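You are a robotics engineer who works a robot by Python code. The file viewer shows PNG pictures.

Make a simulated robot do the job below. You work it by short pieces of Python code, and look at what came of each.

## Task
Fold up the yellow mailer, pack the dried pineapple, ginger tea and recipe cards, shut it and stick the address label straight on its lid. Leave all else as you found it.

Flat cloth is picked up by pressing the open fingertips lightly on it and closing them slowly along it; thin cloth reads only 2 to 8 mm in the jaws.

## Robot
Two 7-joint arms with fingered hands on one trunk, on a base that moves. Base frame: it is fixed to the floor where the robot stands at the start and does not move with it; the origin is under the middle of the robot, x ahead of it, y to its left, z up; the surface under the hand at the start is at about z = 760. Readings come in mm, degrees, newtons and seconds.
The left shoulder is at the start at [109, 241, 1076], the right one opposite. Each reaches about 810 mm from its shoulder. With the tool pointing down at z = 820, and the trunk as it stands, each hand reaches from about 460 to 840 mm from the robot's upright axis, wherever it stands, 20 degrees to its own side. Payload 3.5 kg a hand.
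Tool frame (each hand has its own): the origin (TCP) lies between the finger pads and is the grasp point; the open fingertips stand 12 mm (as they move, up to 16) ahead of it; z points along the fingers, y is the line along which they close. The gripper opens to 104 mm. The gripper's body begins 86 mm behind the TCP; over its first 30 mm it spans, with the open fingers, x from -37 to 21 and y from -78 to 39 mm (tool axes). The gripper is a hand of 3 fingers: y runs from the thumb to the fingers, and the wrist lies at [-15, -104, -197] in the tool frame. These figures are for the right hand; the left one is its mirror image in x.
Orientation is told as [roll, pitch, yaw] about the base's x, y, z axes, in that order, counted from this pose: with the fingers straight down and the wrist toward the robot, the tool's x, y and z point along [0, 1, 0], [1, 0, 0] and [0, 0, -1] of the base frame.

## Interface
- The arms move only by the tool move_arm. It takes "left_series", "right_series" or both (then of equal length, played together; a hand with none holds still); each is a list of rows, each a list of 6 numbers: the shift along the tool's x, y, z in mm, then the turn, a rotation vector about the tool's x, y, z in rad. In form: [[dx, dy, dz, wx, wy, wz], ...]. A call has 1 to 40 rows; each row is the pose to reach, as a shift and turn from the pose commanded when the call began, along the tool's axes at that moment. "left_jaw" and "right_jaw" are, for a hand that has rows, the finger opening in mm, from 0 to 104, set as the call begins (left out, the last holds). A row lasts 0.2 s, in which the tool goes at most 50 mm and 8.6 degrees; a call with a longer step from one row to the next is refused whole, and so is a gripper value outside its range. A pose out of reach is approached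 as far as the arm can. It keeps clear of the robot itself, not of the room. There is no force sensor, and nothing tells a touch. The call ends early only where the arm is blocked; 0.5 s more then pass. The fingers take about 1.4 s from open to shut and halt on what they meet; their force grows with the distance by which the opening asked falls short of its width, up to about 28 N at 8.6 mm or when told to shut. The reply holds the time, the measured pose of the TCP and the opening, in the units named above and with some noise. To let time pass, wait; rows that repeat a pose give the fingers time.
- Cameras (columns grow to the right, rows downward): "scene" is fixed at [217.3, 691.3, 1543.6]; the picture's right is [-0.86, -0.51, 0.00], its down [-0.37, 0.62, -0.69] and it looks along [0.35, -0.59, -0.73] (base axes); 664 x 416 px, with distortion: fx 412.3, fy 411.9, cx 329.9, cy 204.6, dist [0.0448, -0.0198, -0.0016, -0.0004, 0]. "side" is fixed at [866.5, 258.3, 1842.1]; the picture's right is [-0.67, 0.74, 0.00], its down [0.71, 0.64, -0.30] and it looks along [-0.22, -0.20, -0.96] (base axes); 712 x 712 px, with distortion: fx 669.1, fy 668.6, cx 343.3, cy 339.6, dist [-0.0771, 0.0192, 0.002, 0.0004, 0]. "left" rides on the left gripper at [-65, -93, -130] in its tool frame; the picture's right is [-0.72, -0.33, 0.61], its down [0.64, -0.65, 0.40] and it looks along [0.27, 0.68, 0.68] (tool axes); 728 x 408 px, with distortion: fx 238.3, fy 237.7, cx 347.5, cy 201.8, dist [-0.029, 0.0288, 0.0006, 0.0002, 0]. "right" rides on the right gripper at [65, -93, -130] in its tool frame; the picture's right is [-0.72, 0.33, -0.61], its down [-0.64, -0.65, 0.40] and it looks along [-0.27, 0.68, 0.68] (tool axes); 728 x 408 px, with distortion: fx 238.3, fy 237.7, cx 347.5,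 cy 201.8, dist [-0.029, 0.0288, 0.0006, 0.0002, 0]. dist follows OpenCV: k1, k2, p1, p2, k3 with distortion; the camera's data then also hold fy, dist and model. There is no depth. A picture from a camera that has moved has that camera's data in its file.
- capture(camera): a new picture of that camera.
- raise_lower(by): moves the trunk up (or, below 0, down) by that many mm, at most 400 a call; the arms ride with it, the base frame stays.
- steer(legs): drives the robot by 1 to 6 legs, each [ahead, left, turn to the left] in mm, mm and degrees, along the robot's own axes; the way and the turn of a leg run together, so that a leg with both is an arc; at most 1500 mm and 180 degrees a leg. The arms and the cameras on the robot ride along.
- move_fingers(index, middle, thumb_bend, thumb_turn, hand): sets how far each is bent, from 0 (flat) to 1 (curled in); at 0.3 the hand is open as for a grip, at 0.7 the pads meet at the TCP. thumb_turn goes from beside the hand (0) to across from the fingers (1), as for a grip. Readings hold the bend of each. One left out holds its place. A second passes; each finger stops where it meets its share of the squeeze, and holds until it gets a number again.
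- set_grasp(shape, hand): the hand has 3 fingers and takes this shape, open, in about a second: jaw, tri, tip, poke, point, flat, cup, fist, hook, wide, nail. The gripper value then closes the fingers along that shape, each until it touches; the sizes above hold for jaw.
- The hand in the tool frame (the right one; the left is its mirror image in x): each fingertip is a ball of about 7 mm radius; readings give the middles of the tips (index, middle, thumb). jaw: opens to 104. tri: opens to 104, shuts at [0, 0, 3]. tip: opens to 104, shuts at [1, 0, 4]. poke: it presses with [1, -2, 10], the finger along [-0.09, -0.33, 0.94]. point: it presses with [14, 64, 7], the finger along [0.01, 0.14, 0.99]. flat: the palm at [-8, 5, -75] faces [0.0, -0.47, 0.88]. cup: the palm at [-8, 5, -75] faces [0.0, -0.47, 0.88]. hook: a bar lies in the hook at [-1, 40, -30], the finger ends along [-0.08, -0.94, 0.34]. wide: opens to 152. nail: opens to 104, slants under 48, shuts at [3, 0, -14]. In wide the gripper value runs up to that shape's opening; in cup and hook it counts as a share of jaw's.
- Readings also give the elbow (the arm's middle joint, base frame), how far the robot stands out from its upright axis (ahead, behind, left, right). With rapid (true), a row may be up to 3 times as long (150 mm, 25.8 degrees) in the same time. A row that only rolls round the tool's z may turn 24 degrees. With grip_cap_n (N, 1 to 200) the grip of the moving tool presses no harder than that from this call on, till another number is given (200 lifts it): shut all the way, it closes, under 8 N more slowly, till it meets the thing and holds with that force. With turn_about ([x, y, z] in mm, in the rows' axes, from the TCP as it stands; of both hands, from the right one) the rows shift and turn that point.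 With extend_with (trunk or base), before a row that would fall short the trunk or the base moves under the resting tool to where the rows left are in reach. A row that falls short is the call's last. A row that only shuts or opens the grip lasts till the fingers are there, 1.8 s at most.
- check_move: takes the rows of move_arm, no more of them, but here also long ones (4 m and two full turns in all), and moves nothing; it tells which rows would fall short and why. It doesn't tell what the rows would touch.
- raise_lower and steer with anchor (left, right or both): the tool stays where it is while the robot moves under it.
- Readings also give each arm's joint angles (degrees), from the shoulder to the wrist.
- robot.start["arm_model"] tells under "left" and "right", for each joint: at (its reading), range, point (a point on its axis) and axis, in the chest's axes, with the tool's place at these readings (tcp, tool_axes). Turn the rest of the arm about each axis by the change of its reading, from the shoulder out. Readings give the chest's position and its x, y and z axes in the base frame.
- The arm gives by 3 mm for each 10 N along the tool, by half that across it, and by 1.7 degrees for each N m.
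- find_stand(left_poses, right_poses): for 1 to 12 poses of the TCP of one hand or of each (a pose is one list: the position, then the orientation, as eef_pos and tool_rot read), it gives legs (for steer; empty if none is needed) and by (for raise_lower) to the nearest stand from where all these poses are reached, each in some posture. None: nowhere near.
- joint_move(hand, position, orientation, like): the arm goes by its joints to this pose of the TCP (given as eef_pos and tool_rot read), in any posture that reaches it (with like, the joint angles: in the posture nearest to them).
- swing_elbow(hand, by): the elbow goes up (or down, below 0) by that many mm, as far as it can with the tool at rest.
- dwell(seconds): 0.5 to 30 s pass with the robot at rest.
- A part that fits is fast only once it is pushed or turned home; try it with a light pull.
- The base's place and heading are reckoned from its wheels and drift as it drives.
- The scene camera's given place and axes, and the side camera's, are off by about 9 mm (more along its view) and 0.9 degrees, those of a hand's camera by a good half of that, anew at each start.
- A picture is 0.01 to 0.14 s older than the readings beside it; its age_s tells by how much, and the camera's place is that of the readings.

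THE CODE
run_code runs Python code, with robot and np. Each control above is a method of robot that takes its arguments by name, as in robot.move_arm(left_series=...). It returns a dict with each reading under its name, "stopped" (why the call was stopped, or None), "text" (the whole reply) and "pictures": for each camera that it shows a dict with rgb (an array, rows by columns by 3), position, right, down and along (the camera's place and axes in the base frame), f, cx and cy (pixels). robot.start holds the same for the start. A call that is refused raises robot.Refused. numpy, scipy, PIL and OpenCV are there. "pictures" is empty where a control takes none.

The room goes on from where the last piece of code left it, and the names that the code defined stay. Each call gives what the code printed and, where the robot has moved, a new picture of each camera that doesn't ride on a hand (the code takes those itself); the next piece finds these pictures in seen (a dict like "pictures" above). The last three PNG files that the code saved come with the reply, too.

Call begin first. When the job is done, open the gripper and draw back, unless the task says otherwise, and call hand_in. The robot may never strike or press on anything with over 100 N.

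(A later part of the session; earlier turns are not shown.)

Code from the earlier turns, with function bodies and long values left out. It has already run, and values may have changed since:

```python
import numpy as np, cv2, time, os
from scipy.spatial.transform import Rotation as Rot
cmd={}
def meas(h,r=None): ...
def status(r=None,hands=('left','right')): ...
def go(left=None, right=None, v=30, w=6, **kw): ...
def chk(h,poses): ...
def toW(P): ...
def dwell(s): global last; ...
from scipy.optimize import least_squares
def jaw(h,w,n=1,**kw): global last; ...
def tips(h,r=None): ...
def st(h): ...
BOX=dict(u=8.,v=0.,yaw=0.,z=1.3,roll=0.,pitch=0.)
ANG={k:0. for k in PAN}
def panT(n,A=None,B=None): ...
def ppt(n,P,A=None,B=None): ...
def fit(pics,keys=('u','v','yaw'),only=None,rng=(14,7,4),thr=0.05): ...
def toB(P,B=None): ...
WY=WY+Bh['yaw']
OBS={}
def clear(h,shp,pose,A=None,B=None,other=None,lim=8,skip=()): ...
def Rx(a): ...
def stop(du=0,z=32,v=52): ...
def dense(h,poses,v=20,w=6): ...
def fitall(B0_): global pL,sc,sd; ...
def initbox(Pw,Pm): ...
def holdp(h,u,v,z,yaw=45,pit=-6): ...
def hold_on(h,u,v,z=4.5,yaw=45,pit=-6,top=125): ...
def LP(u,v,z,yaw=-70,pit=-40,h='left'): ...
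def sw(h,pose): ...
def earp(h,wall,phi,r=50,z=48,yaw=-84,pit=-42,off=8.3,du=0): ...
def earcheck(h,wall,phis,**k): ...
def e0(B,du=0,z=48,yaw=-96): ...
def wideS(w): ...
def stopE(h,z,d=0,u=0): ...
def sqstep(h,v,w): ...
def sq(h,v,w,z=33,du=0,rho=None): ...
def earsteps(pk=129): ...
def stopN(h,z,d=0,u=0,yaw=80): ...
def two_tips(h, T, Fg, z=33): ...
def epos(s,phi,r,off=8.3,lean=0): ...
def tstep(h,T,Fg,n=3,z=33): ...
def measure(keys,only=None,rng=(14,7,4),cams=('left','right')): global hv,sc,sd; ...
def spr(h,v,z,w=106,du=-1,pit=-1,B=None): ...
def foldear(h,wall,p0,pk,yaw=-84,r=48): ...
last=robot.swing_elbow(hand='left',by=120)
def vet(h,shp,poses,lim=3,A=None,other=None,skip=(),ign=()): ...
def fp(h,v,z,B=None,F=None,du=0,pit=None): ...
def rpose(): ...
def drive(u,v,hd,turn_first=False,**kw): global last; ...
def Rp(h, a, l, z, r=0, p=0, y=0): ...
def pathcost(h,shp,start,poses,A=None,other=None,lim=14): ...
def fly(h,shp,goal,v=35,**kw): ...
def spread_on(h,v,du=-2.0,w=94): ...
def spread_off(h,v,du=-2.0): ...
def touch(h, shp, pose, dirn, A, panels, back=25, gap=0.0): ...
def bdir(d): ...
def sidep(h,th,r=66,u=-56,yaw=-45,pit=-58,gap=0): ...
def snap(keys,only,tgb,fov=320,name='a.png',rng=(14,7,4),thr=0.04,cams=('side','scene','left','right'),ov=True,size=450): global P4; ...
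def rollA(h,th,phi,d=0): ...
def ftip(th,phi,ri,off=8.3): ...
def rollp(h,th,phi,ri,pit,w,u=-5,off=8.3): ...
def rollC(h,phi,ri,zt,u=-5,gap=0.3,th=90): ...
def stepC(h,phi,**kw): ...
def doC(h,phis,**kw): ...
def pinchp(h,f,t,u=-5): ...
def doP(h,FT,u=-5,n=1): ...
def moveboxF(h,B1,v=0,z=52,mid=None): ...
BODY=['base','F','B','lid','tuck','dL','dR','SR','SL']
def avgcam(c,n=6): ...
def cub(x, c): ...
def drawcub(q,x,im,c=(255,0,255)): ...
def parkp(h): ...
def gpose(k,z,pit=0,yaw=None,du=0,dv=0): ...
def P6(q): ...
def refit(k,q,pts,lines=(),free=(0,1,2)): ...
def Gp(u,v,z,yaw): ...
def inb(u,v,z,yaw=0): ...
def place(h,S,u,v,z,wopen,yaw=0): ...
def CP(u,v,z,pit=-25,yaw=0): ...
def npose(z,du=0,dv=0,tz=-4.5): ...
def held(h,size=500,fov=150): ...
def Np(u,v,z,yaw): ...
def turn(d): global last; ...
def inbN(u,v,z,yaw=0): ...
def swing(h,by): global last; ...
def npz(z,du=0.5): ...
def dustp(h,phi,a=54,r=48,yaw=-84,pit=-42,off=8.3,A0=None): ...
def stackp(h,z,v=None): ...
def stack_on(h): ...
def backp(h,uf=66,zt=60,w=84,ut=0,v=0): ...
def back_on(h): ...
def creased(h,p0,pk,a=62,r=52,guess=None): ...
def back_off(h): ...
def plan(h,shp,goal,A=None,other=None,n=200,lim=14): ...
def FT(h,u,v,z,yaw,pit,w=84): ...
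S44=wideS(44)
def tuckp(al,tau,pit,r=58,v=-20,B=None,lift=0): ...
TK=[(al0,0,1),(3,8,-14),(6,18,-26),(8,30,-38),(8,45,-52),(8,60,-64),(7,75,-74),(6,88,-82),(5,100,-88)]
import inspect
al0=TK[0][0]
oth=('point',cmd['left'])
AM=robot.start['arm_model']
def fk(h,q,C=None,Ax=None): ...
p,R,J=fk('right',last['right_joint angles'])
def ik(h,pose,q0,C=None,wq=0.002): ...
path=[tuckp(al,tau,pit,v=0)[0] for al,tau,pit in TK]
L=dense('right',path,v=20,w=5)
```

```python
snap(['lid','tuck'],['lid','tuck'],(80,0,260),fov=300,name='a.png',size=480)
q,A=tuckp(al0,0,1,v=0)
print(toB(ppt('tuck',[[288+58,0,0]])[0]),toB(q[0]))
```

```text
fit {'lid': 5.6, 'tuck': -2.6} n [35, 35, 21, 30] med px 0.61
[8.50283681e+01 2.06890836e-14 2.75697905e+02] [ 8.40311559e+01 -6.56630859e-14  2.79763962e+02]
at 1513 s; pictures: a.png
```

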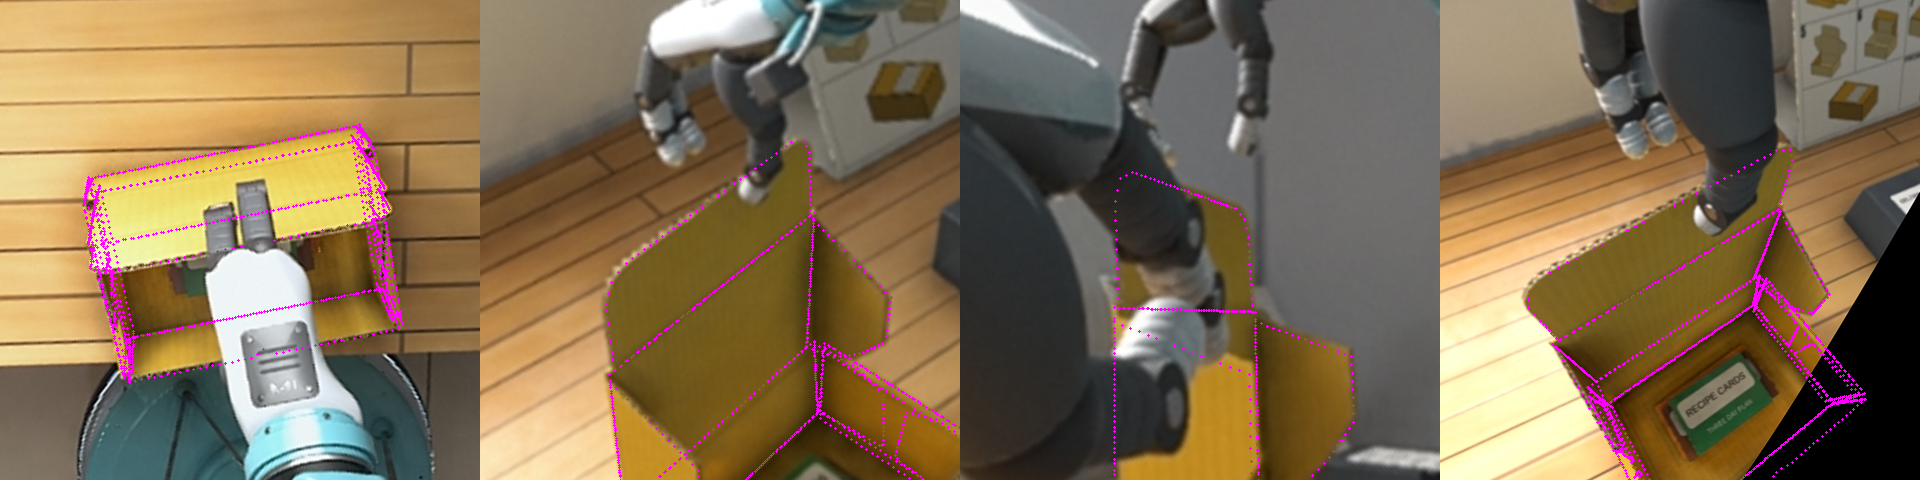

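```python
go(right=tuckp(al0,0,1,v=0)[0],v=12)
jaw('right',0,grip_cap_n=12); dwell(0.6); st('right')
go(right=[tuckp(al,tau,pit,v=0)[0] for al,tau,pit in TK[1:4]],v=8,w=3); dwell(0.5); st('right')
_,A=tuckp(*TK[3],v=0); ANG.update(A)
snap(['B','lid','tuck'],['B','lid','tuck','dL','dR'],(40,0,170),fov=400,name='a.png',size=480)
print(A)
```

```text
right tips [[153.0, -75.5, 276.3], [156.7, -92.4, 276.2], [141.3, -84.2, 276.9]] err [-0.  -0.1  0.1] 0.2 loc [[6.2, 4.8, 3.5], [-11.0, 5.2, 3.6], [-0.1, -8.4, 3.1]] w 0.0
right tips [[94.3, -86.8, 270.5], [97.5, -102.6, 269.9], [84.9, -94.1, 263.9]] err [-1.4  0.   4.9] 0.3 loc [[5.7, 6.1, 4.5], [-10.4, 6.0, 5.1], [0.2, -6.2, 3.1]] w 0.0
fit {'B': 86.9, 'lid': 16.9, 'tuck': 9.5} n [33, 39, 63, 46] med px 0.85
{'base': 0.0, 'F': 86.44954677718914, 'B': 83.64019757623623, 'lid': 14.359802423763767, 'tuck': 30, 'eFL': 90, 'eBL': 90, 'dL': 90.22798804037129, 'SL': 90, 'TL': 90, 'IL': 90, 'eFR': 90, 'eBR': 90, 'dR': 93.3190744927858, 'SR': 90, 'TR': 90, 'IR': 90}
at 1521 s; pictures: scene, side, a.png
```

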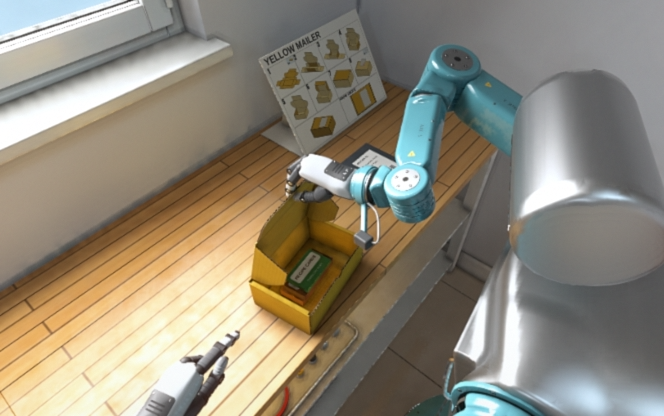

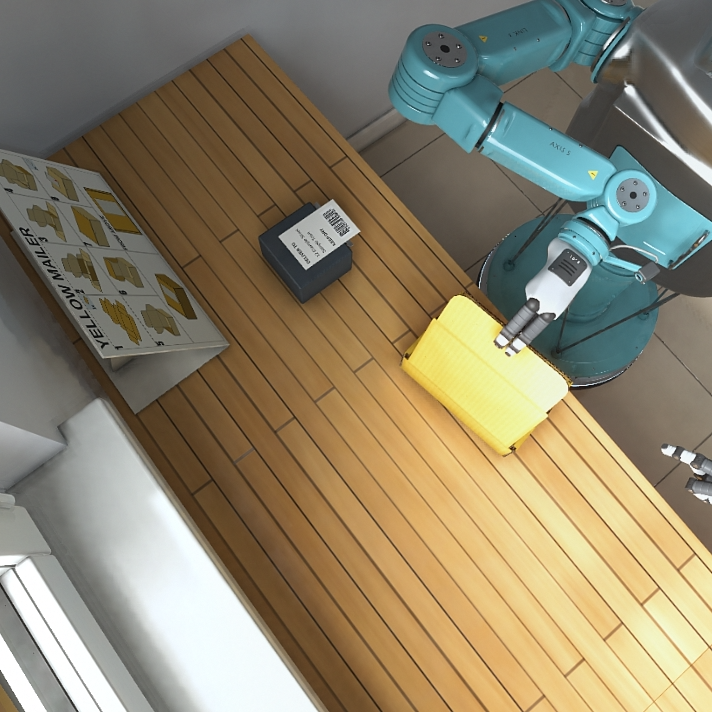

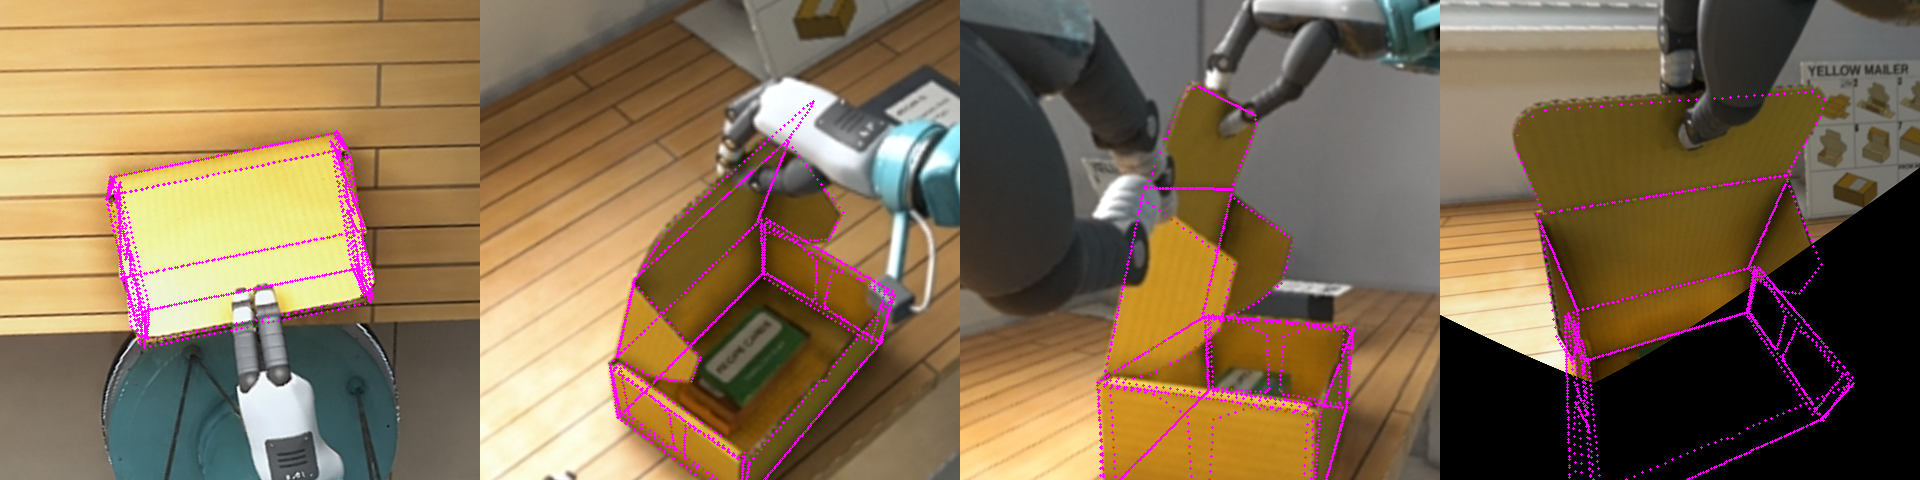

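```python
def onpan(n,h):
    T=panT(n); return np.round((tips(h)-T[:3,3])@T[:3,:3],1).tolist()
print(onpan('tuck','right'))
go(right=tuckp(8,38,-46,v=0)[0],v=4,w=2); dwell(0.5); st('right')
ANG['tuck']=25;ANG['lid']=14
snap(['B','lid','tuck'],['B','lid','tuck','dL','dR'],(40,0,170),fov=400,name='a.png',size=480,rng=(20,10,5,3))
print(onpan('tuck','right'))
```

```text
[[345.2, 6.0, -9.3], [344.5, -10.1, -9.3], [343.3, 0.5, 2.9]]
right tips [[82.8, -90.2, 265.8], [86.1, -106.0, 265.2], [73.1, -97.9, 257.9]] err [-2.  -1.4  4.5] 0.6 loc [[5.7, 6.1, 4.5], [-10.4, 6.0, 5.1], [-0.1, -7.1, 2.0]] w 0.0
fit {'B': 88.2, 'lid': 18.2, 'tuck': 11.0} n [29, 29, 57, 40] med px 0.69
[[343.3, 4.7, -8.7], [342.6, -11.4, -8.7], [341.3, -1.0, 4.6]]
at 1523 s; pictures: scene, side, a.png
```

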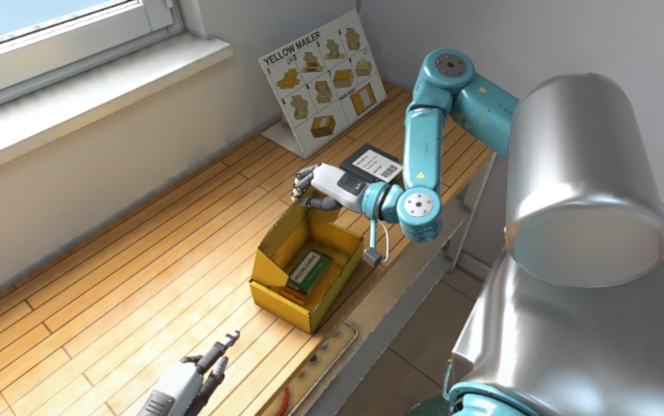

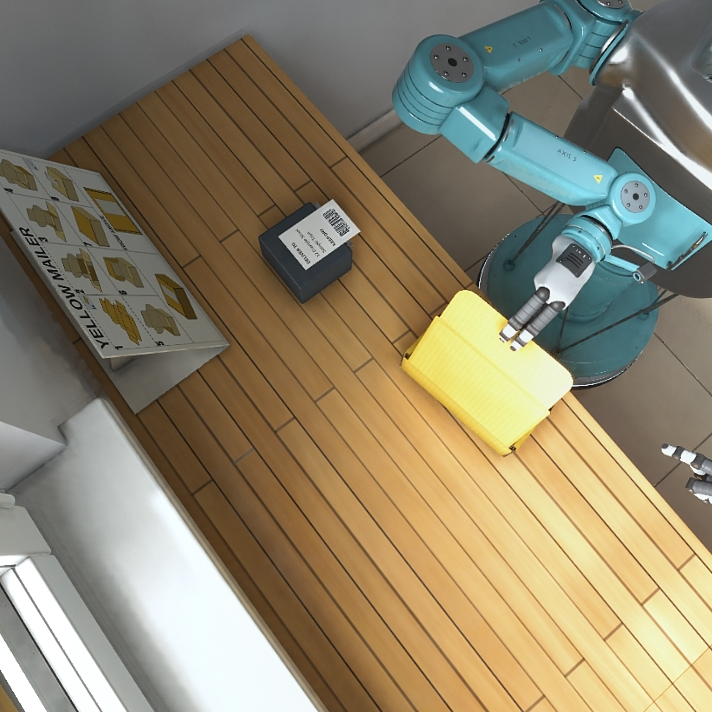

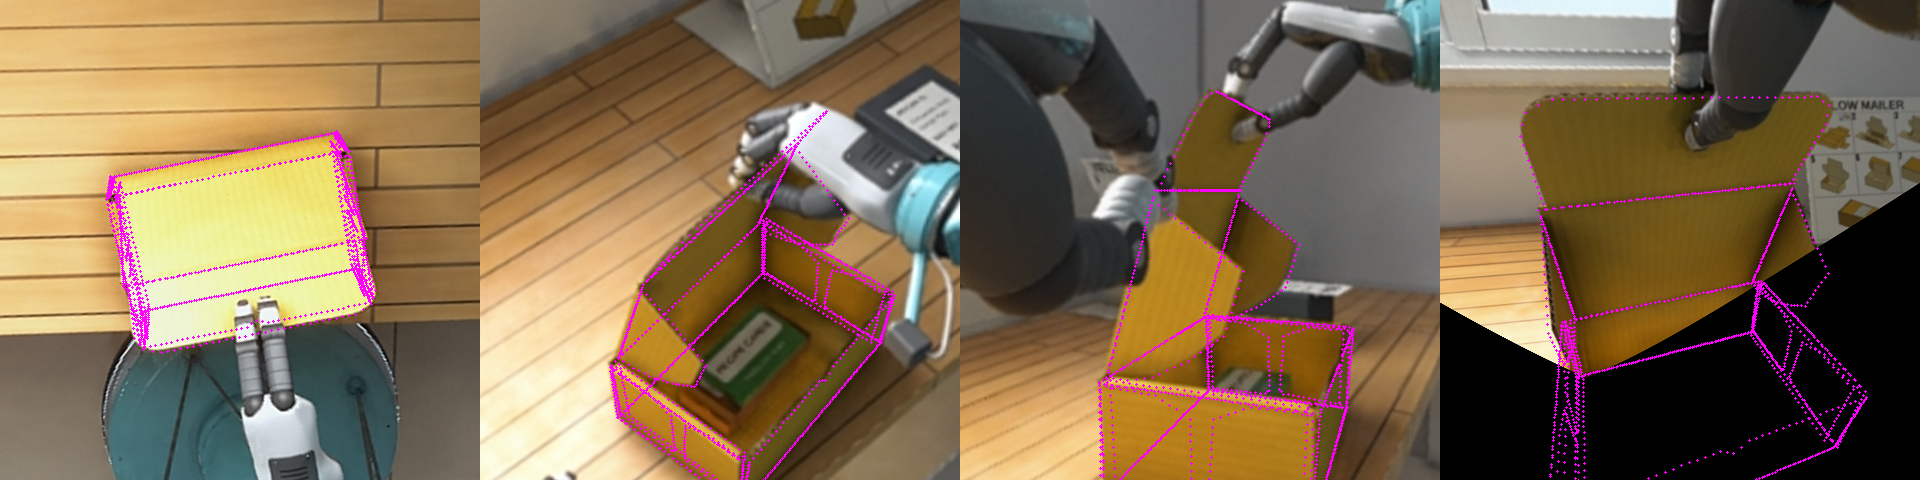

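```python
jaw('right',0,grip_cap_n=26); dwell(0.8); st('right')
go(right=[tuckp(11,35,-50,r=55,v=-1,B=87)[0],tuckp(9,48,-57,r=55,v=-1,B=87)[0]],v=4,w=2); dwell(0.5); st('right')
ANG['tuck']=38;ANG['lid']=14
snap(['B','lid','tuck'],['B','lid','tuck','dL','dR'],(40,0,170),fov=400,name='a.png',size=480,rng=(20,10,5,3))
print(onpan('tuck','right'))
```

```text
right tips [[82.3, -89.1, 265.1], [85.3, -105.0, 265.6], [74.5, -97.3, 258.3]] err [-1.4 -1.3  4.3] 0.4 loc [[6.9, 5.2, 4.2], [-9.3, 5.6, 3.8], [0.2, -6.0, 2.2]] w 0.0
right tips [[73.2, -91.2, 254.4], [75.8, -108.3, 253.4], [66.7, -97.9, 244.8]] err [-3.2  0.4  2.4] 0.3 loc [[5.5, 6.2, 3.4], [-11.7, 5.0, 3.4], [0.2, -6.0, 2.2]] w 0.0
fit {'B': 79.5, 'lid': 32.9, 'tuck': 19.7} n [14, 6, 45, 15] med px 0.65
[[340.8, 5.5, -12.8], [340.5, -11.7, -11.7], [338.8, 0.2, -0.7]]
at 1526 s; pictures: scene, side, a.png
```

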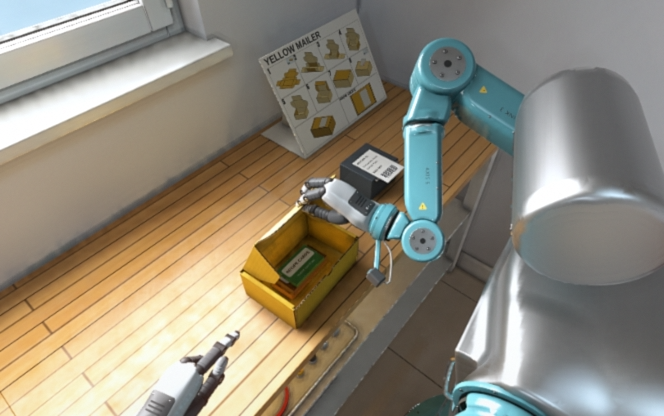

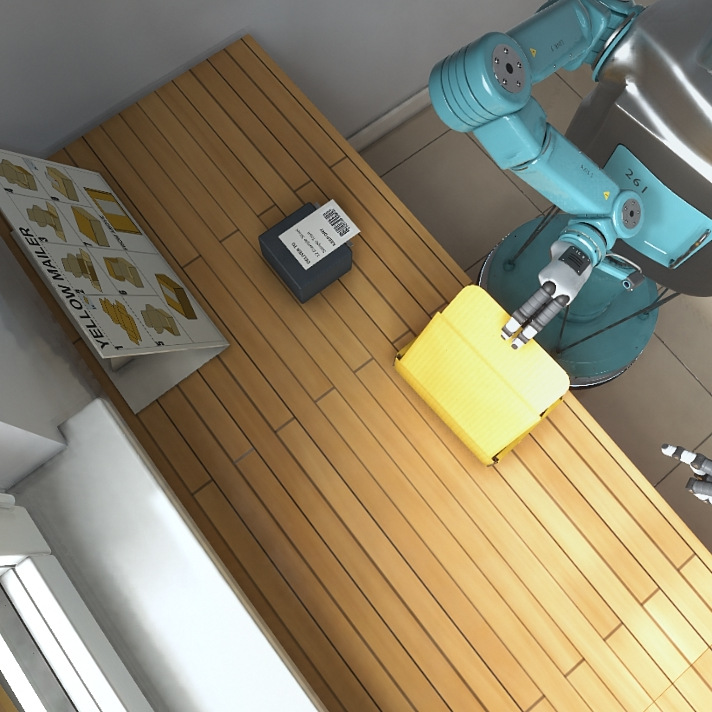

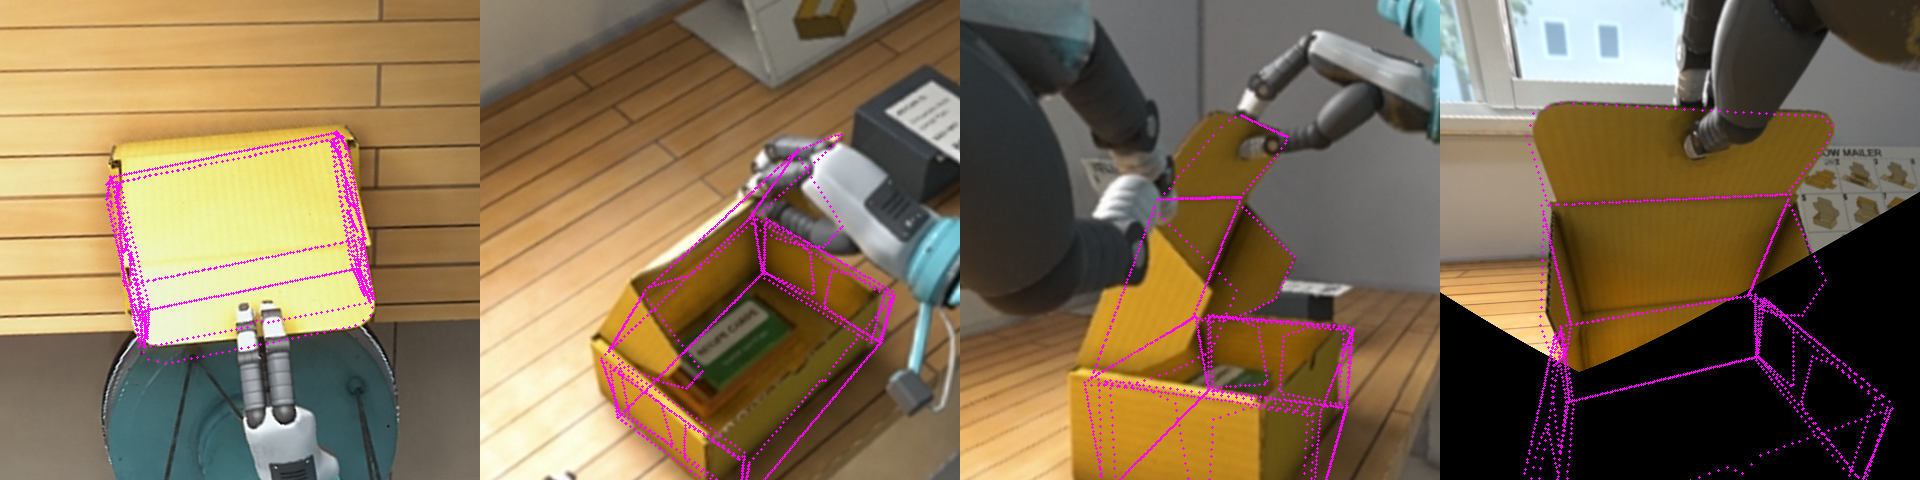

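```python
BOX['u']+=18; BOX['yaw']-=4; BOX['v']+=4
ANG.update(B=87,lid=26,tuck=16)
fit(list(P4.values()),keys=['u','v','yaw'],only=BODY,rng=(14,7,4))
snap(['u','v','yaw','B','lid','tuck'],BODY+['lid','tuck','dL','dR'],(40,0,150),fov=400,name='a.png',size=480,rng=(10,5,3))
print(onpan('tuck','right'),BODY)
```

```text
fit {'u': 87.5, 'v': -94.5, 'yaw': 4.4} n [24, 43, 90, 34] med px 0.63
fit {'u': 88.5, 'v': -95.9, 'yaw': 5.1, 'B': 90.8, 'lid': 22.1, 'tuck': 18.1} n [59, 67, 117, 64] med px 0.38
[[343.9, 6.0, -7.3], [342.5, -11.2, -7.5], [341.3, -0.0, 4.3]] ['base', 'F', 'B', 'lid', 'tuck', 'dL', 'dR', 'SR', 'SL']
at 1526 s; pictures: a.png
```

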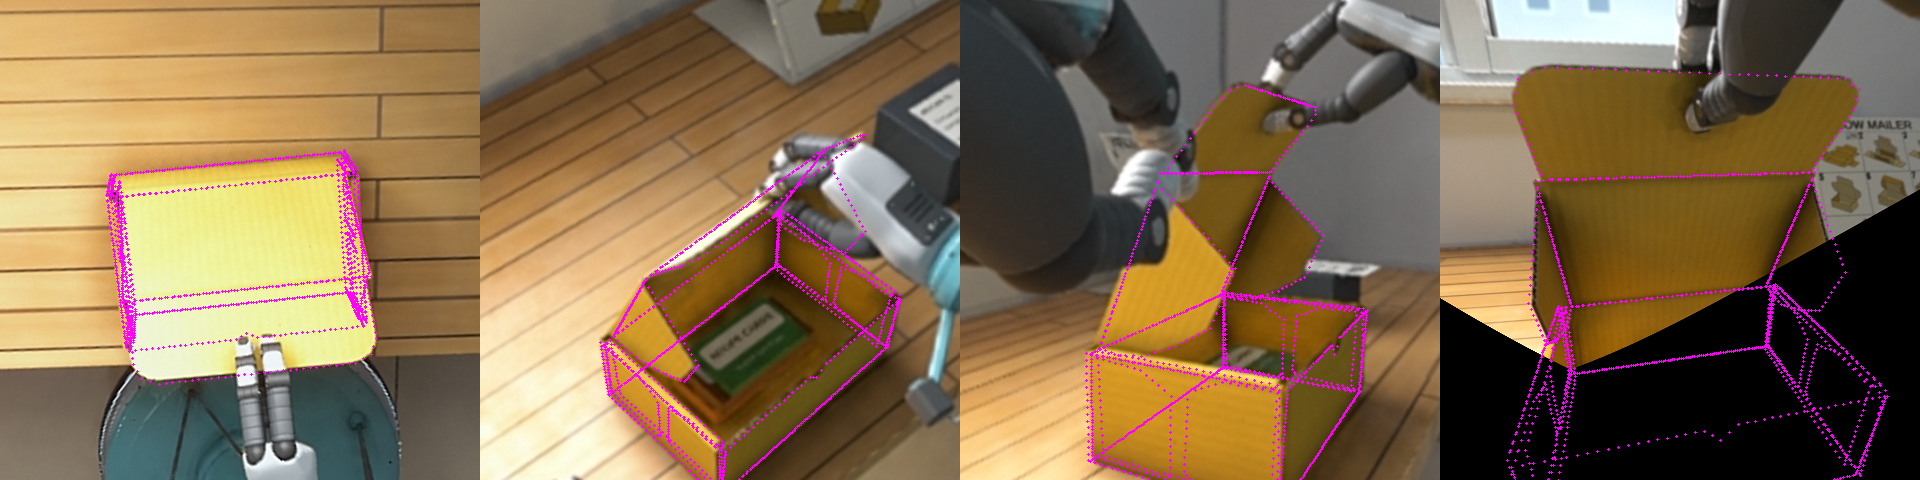

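```python
TK2=[(12,18,-42),(3,22,-33),(-2,35,-40),(-6,50,-50),(-9,65,-60),(-12,80,-72),(-14,95,-82),(-15,105,-88)]
P2=[tuckp(al,tau,pit,r=55,v=-1,B=87)[0] for al,tau,pit in TK2]
L=dense('right',P2,v=20,w=5); print(len(L),chk('right',L)[:200],[sw('right',q) for q in P2])
go(right=P2[:2],v=6,w=2); dwell(0.5); st('right')
go(right=P2[2:4],v=4,w=2); dwell(0.5); st('right')
ANG.update(B=87,lid=-2,tuck=42)
snap(['u','v','yaw','B','lid','tuck'],BODY,(40,0,150),fov=400,name='a.png',size=480,rng=(14,7,3))
print(onpan('tuck','right'))
```

```text
19 right hand would fall short: row 16, 17, 18, 19 (row 16: joint 3, 6 at its end (1 is at the shoulder); short by 4.0 mm and 3.0 degrees; another posture of the arm reaches the last pose; with extend_wi [328, 361, 353, 345, 347, 367, 395, 417]
right tips [[136.0, -87.3, 273.5], [137.2, -104.9, 274.2], [125.0, -93.8, 268.9]] err [-0.9 -0.7  3.2] 0.2 loc [[5.9, 4.9, 4.3], [-11.7, 5.0, 3.4], [0.5, -7.3, 1.8]] w 0.0
right tips [[140.4, -85.5, 263.7], [141.8, -104.4, 264.0], [131.5, -93.1, 255.7]] err [-1.7 -0.7  2.8] 0.5 loc [[7.2, 5.0, 3.9], [-11.7, 5.0, 3.4], [0.5, -7.3, 1.8]] w 0.0
fit {'u': 103.8, 'v': -94.9, 'yaw': 3.7, 'B': 76.7, 'lid': 26.0, 'tuck': 18.4} n [23, 42, 47, 40] med px 0.36
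[[343.1, 7.0, -7.3], [343.2, -11.9, -7.6], [341.0, 0.0, 4.9]]
at 1533 s; pictures: scene, side, a.png
```

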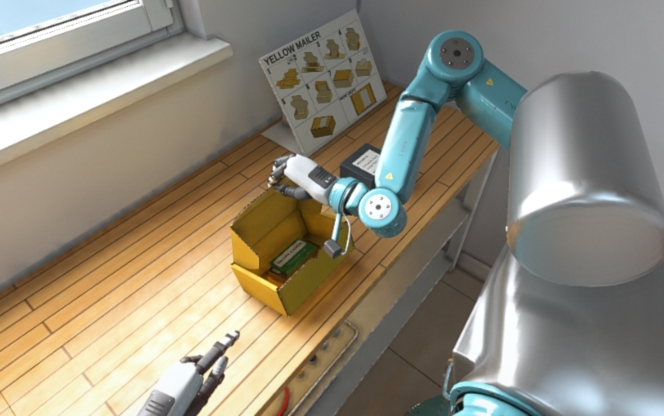

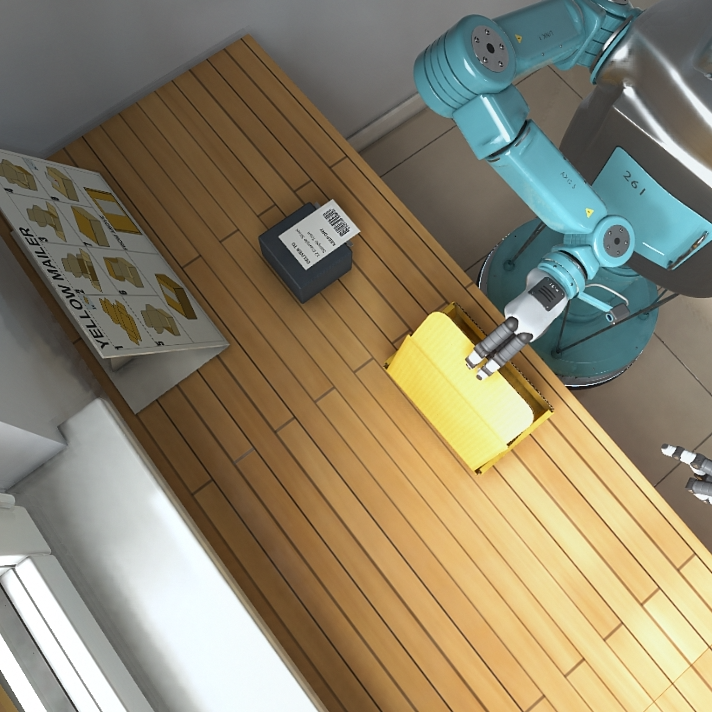

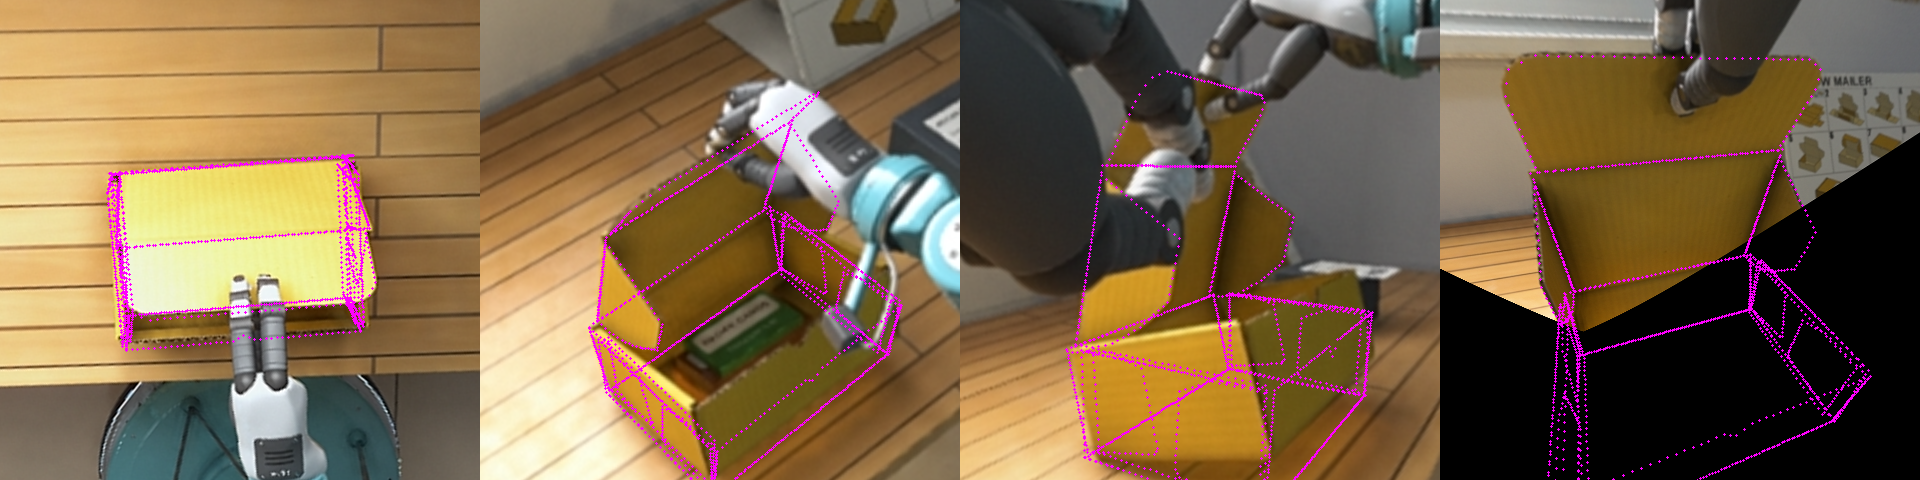

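```python
ANG['B']=87
q=tuckp(10,14,-34,r=55,v=-1,B=87)[0]; print(np.round(toB(q[0])),np.round(toB(cmd['right'][0])))
go(right=q,v=3,w=2); dwell(0.7); st('right')
ANG.update(B=87,lid=13,tuck=14)
snap(['u','v','yaw','B','lid','tuck'],BODY,(40,0,150),fov=400,name='a.png',size=480,rng=(14,7,3))
print(onpan('tuck','right'))
```

```text
[ 27.  -1. 270.] [ 33.   0. 260.]
right tips [[133.5, -87.4, 271.1], [134.2, -104.5, 271.3], [123.5, -93.8, 265.7]] err [-2.5  0.8  2.4] 0.3 loc [[5.6, 4.2, 4.1], [-11.5, 4.0, 3.6], [-0.1, -7.4, 2.7]] w 0.0
fit {'u': 97.6, 'v': -92.7, 'yaw': 1.6, 'B': 86.2, 'lid': 14.0, 'tuck': 11.8} n [50, 77, 55, 40] med px 0.51
[[345.1, 4.3, -5.8], [345.2, -12.8, -6.1], [343.9, -1.8, 5.6]]
at 1536 s; pictures: scene, side, a.png
```

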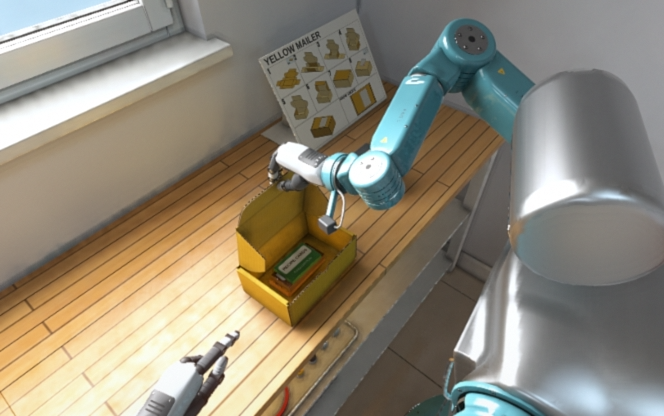

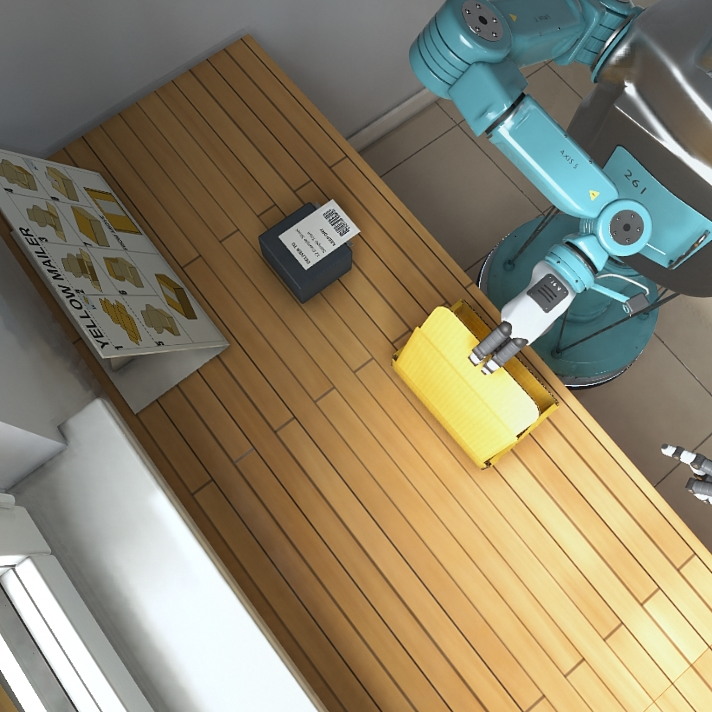

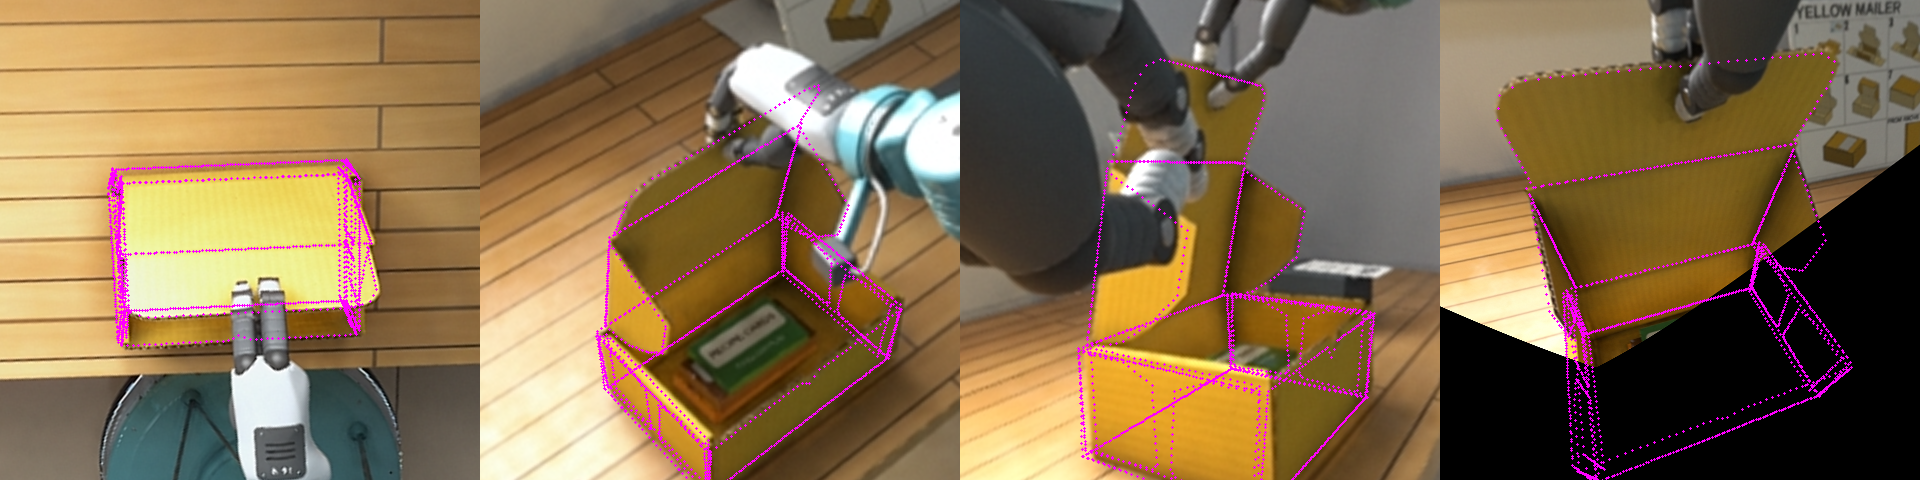

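```python
q=tuckp(9,4,-26,r=57,v=-2,B=87)[0]
go(right=q,v=3,w=2); dwell(0.7); st('right')
ANG.update(B=87,lid=12,tuck=5)
snap(['u','v','yaw','B','F','lid','tuck'],BODY,(0,40,100),fov=400,name='a.png',size=480,rng=(10,5,3))
print(onpan('tuck','right'))
```

```text
right tips [[142.3, -86.6, 275.2], [142.6, -102.9, 274.3], [131.6, -93.0, 269.7]] err [ 0.6  1.  -0.3] 0.3 loc [[5.8, 4.5, 2.3], [-10.5, 3.9, 3.1], [-0.2, -7.7, 2.5]] w 0.0
fit {'u': 99.9, 'v': -92.9, 'yaw': -0.0, 'B': 87.7, 'F': 86.0, 'lid': 12.7, 'tuck': 4.4} n [51, 80, 69, 41] med px 0.49
[[347.1, 6.3, -8.2], [346.1, -10.0, -8.3], [344.4, -0.1, 3.5]]
at 1538 s; pictures: scene, side, a.png
```

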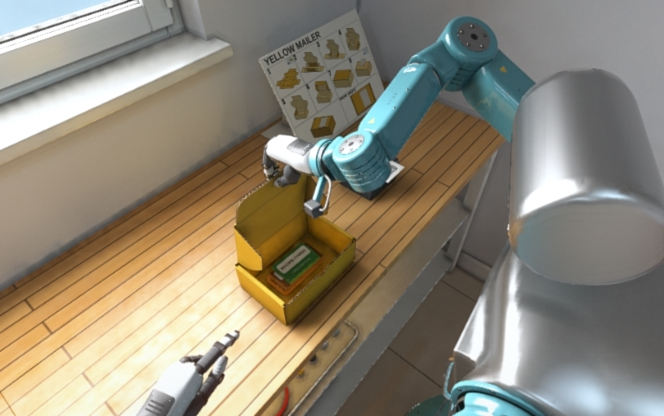

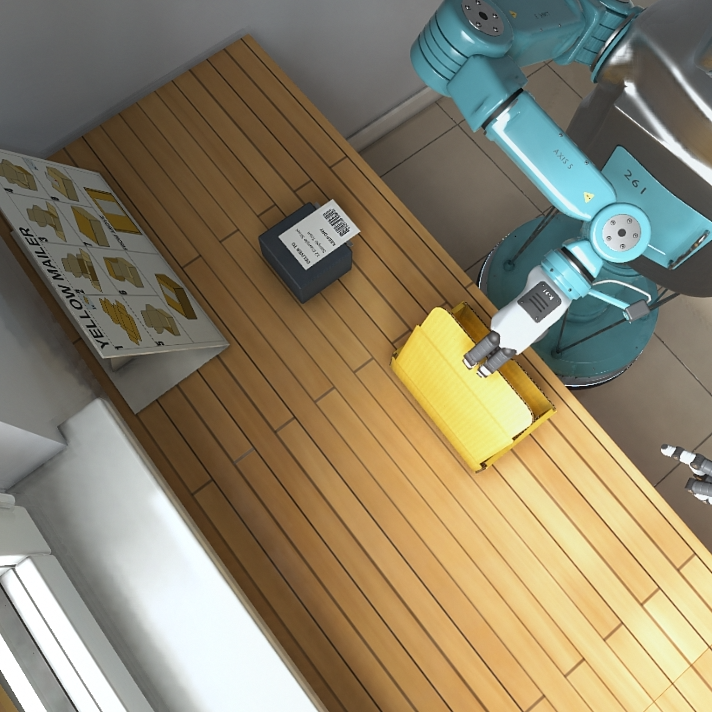

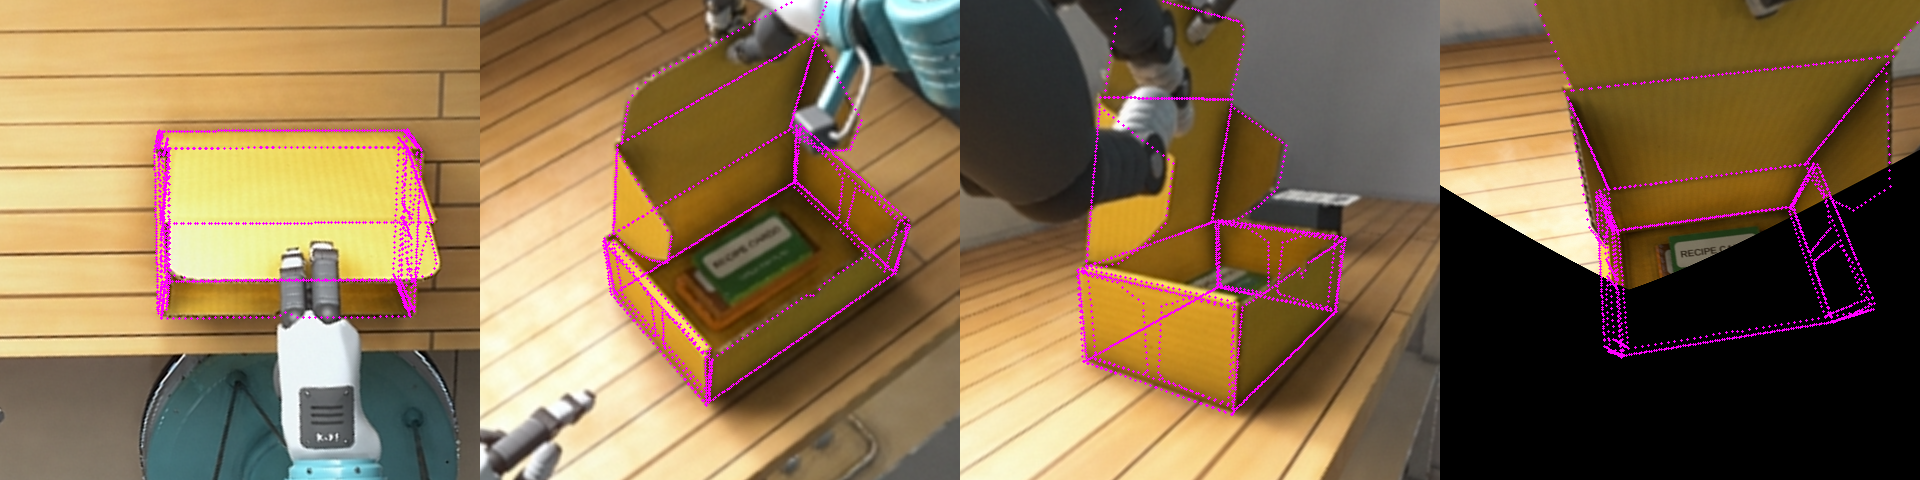

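```python
OBS['stack']=(ppt('base',[[10,0,26]])[0],np.array([33.,63,26]),WY+BOX['yaw'])
print(toB(ppt('TL',[[-50,195.25,0]])[0]))
q=LP(-50,107.2,108,yaw=-75,pit=-30); print(sw('left',q))
oth=(wideS(3),cmd['right'])
for al,tau,pit in TK2[1:]:
    qq,A=tuckp(al+3,tau,max(pit,-80),r=57,v=-2,B=87)
    print(tau,clear('left','point',LP(-50,107.2,88,yaw=-75,pit=-30),A,other=(wideS(3),qq),lim=15))
fly('left','point',q,other=oth,lim=12)
snap(['u','v','yaw'],BODY,(-50,107,85),fov=200,name='a.png',size=480,rng=(5,3))
print([np.round(toB(t),1) for t in tips('left')])
```

```text
[-50.   107.25  81.8 ]
436
22 {'eFL:itip': 0.7, 'eFL:i2': 14.4, 'SL:itip': -1.0, 'SL:i2': 11.1, 'TL:itip': -2.1, 'TL:i2': 11.1, 'IL:itip': -1.1, 'IL:i2': 13.5}
35 {'eFL:itip': 0.7, 'eFL:i2': 14.4, 'SL:itip': -1.0, 'SL:i2': 11.1, 'TL:itip': -2.1, 'TL:i2': 11.1, 'IL:itip': -1.1, 'IL:i2': 13.5}
50 {'eFL:itip': 0.7, 'eFL:i2': 14.4, 'SL:itip': -1.0, 'SL:i2': 11.1, 'TL:itip': -2.1, 'TL:i2': 11.1, 'IL:itip': -1.1, 'IL:i2': 13.5}
65 {'eFL:itip': 0.7, 'eFL:i2': 14.4, 'SL:itip': -1.0, 'SL:i2': 11.1, 'TL:itip': -2.1, 'TL:i2': 11.1, 'IL:itip': -1.1, 'IL:i2': 13.5}
80 {'eFL:itip': 0.7, 'eFL:i2': 14.4, 'SL:itip': -1.0, 'SL:i2': 11.1, 'TL:itip': -2.1, 'TL:i2': 11.1, 'IL:itip': -1.1, 'IL:i2': 13.5}
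95 {'eFL:itip': 0.7, 'eFL:i2': 14.4, 'SL:itip': -1.0, 'SL:i2': 11.1, 'TL:itip': -2.1, 'TL:i2': 11.1, 'IL:itip': -1.1, 'IL:i2': 13.5}
105 {'eFL:itip': 0.7, 'eFL:i2': 14.4, 'SL:itip': -1.0, 'SL:i2': 11.1, 'TL:itip': -2.1, 'TL:i2': 11.1, 'IL:itip': -1.1, 'IL:i2': 13.5}
plan left 1 legs, cost 6 min clear 12
fit {'u': 99.4, 'v': -93.4, 'yaw': -0.3} n [49, 74, 72, 39] med px 0.55
[array([-49.8, 107.9, 107.1]), array([-50.2, 198.8, 120.9]), array([-64.3, 145.5, 114.8])]
at 1539 s; pictures: scene, side, a.png
```

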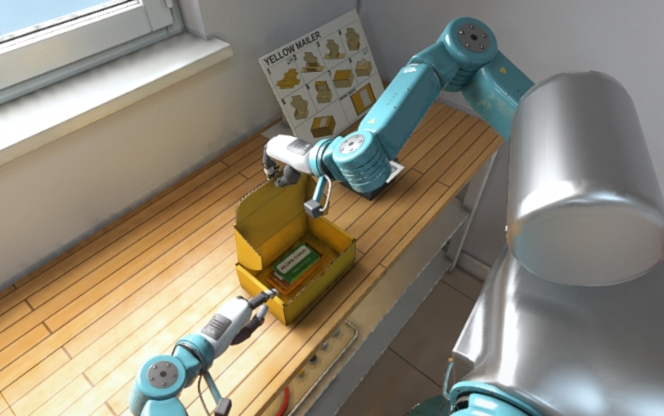

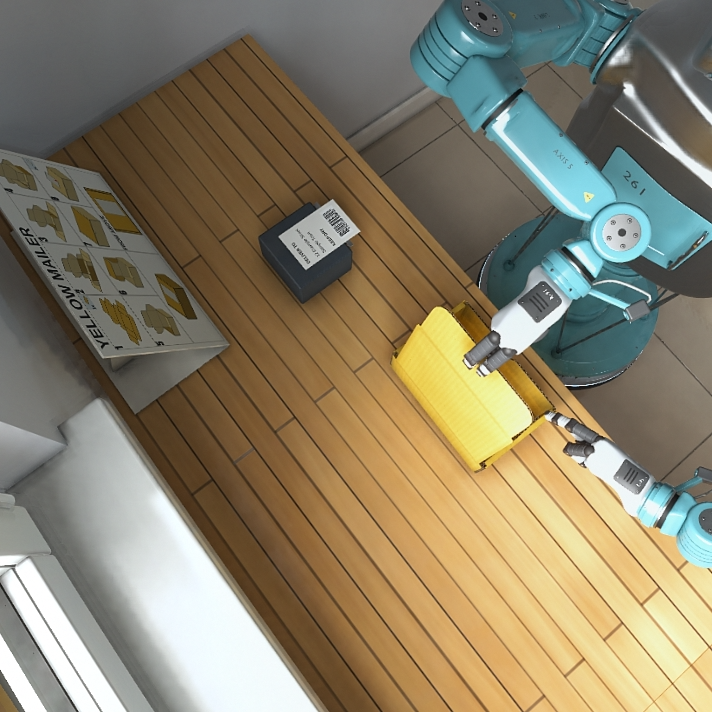

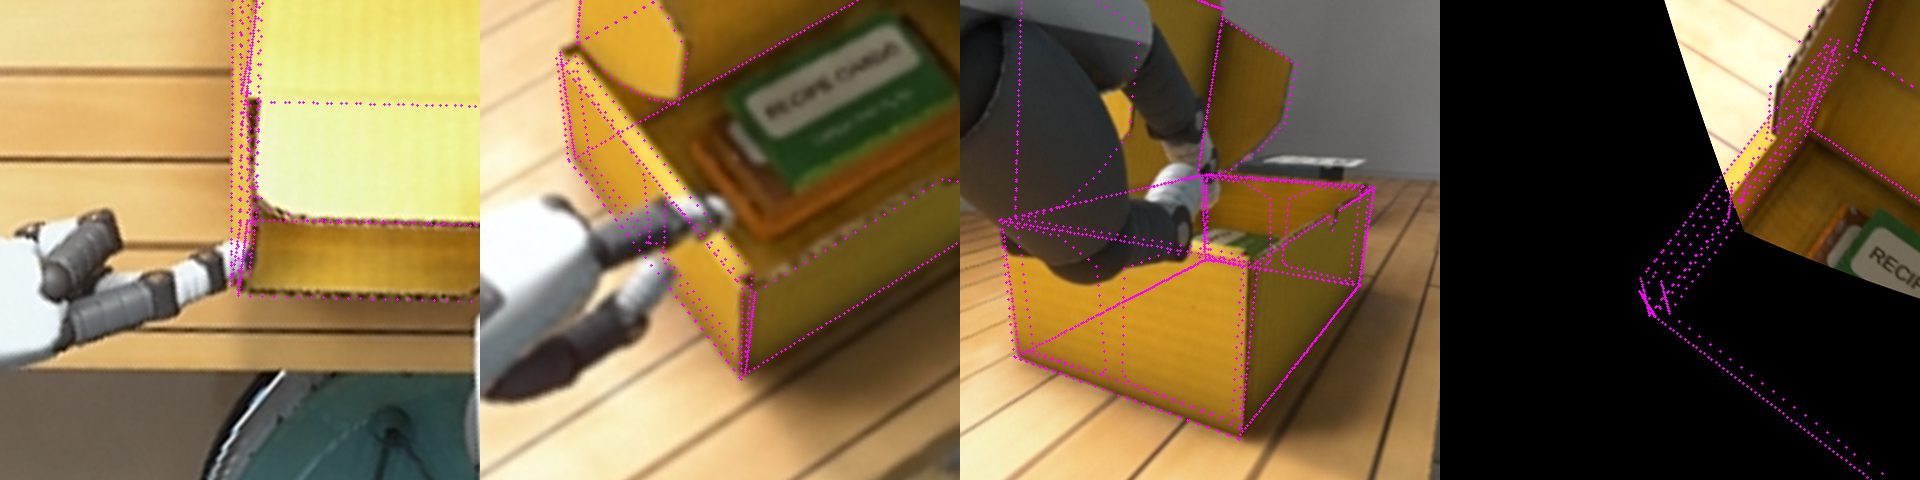

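```python
go(left=LP(-50,107,95,yaw=-75,pit=-30),v=8)
for z in (90,87,85,83.5):
    go(left=LP(-50,107.3,z,yaw=-75,pit=-30),v=3); dwell(0.5); e=meas('left')[0][2]-cmd['left'][0][2]
    print(z,np.round(toB(tips('left')[0]),1),round(e,1),last['left_fingertips'][0])
    if e>2.2: break
snap(['u','v','yaw'],BODY,(-50,107,85),fov=200,name='a.png',size=480,rng=(5,3),ov=False)
```

```text
90 [-48.6 105.4  91. ] 0.0 [-14.1, 63.2, -0.2]
87 [-49.1 106.5  90.2] 1.1 [-12.6, 64.7, -0.3]
85 [-50.3 107.6  89.5] 2.9 [-13.7, 63.2, -0.4]
fit {'u': 99.0, 'v': -93.8, 'yaw': -0.2} n [45, 78, 82, 39] med px 0.56
at 1544 s; pictures: scene, side, a.png
```

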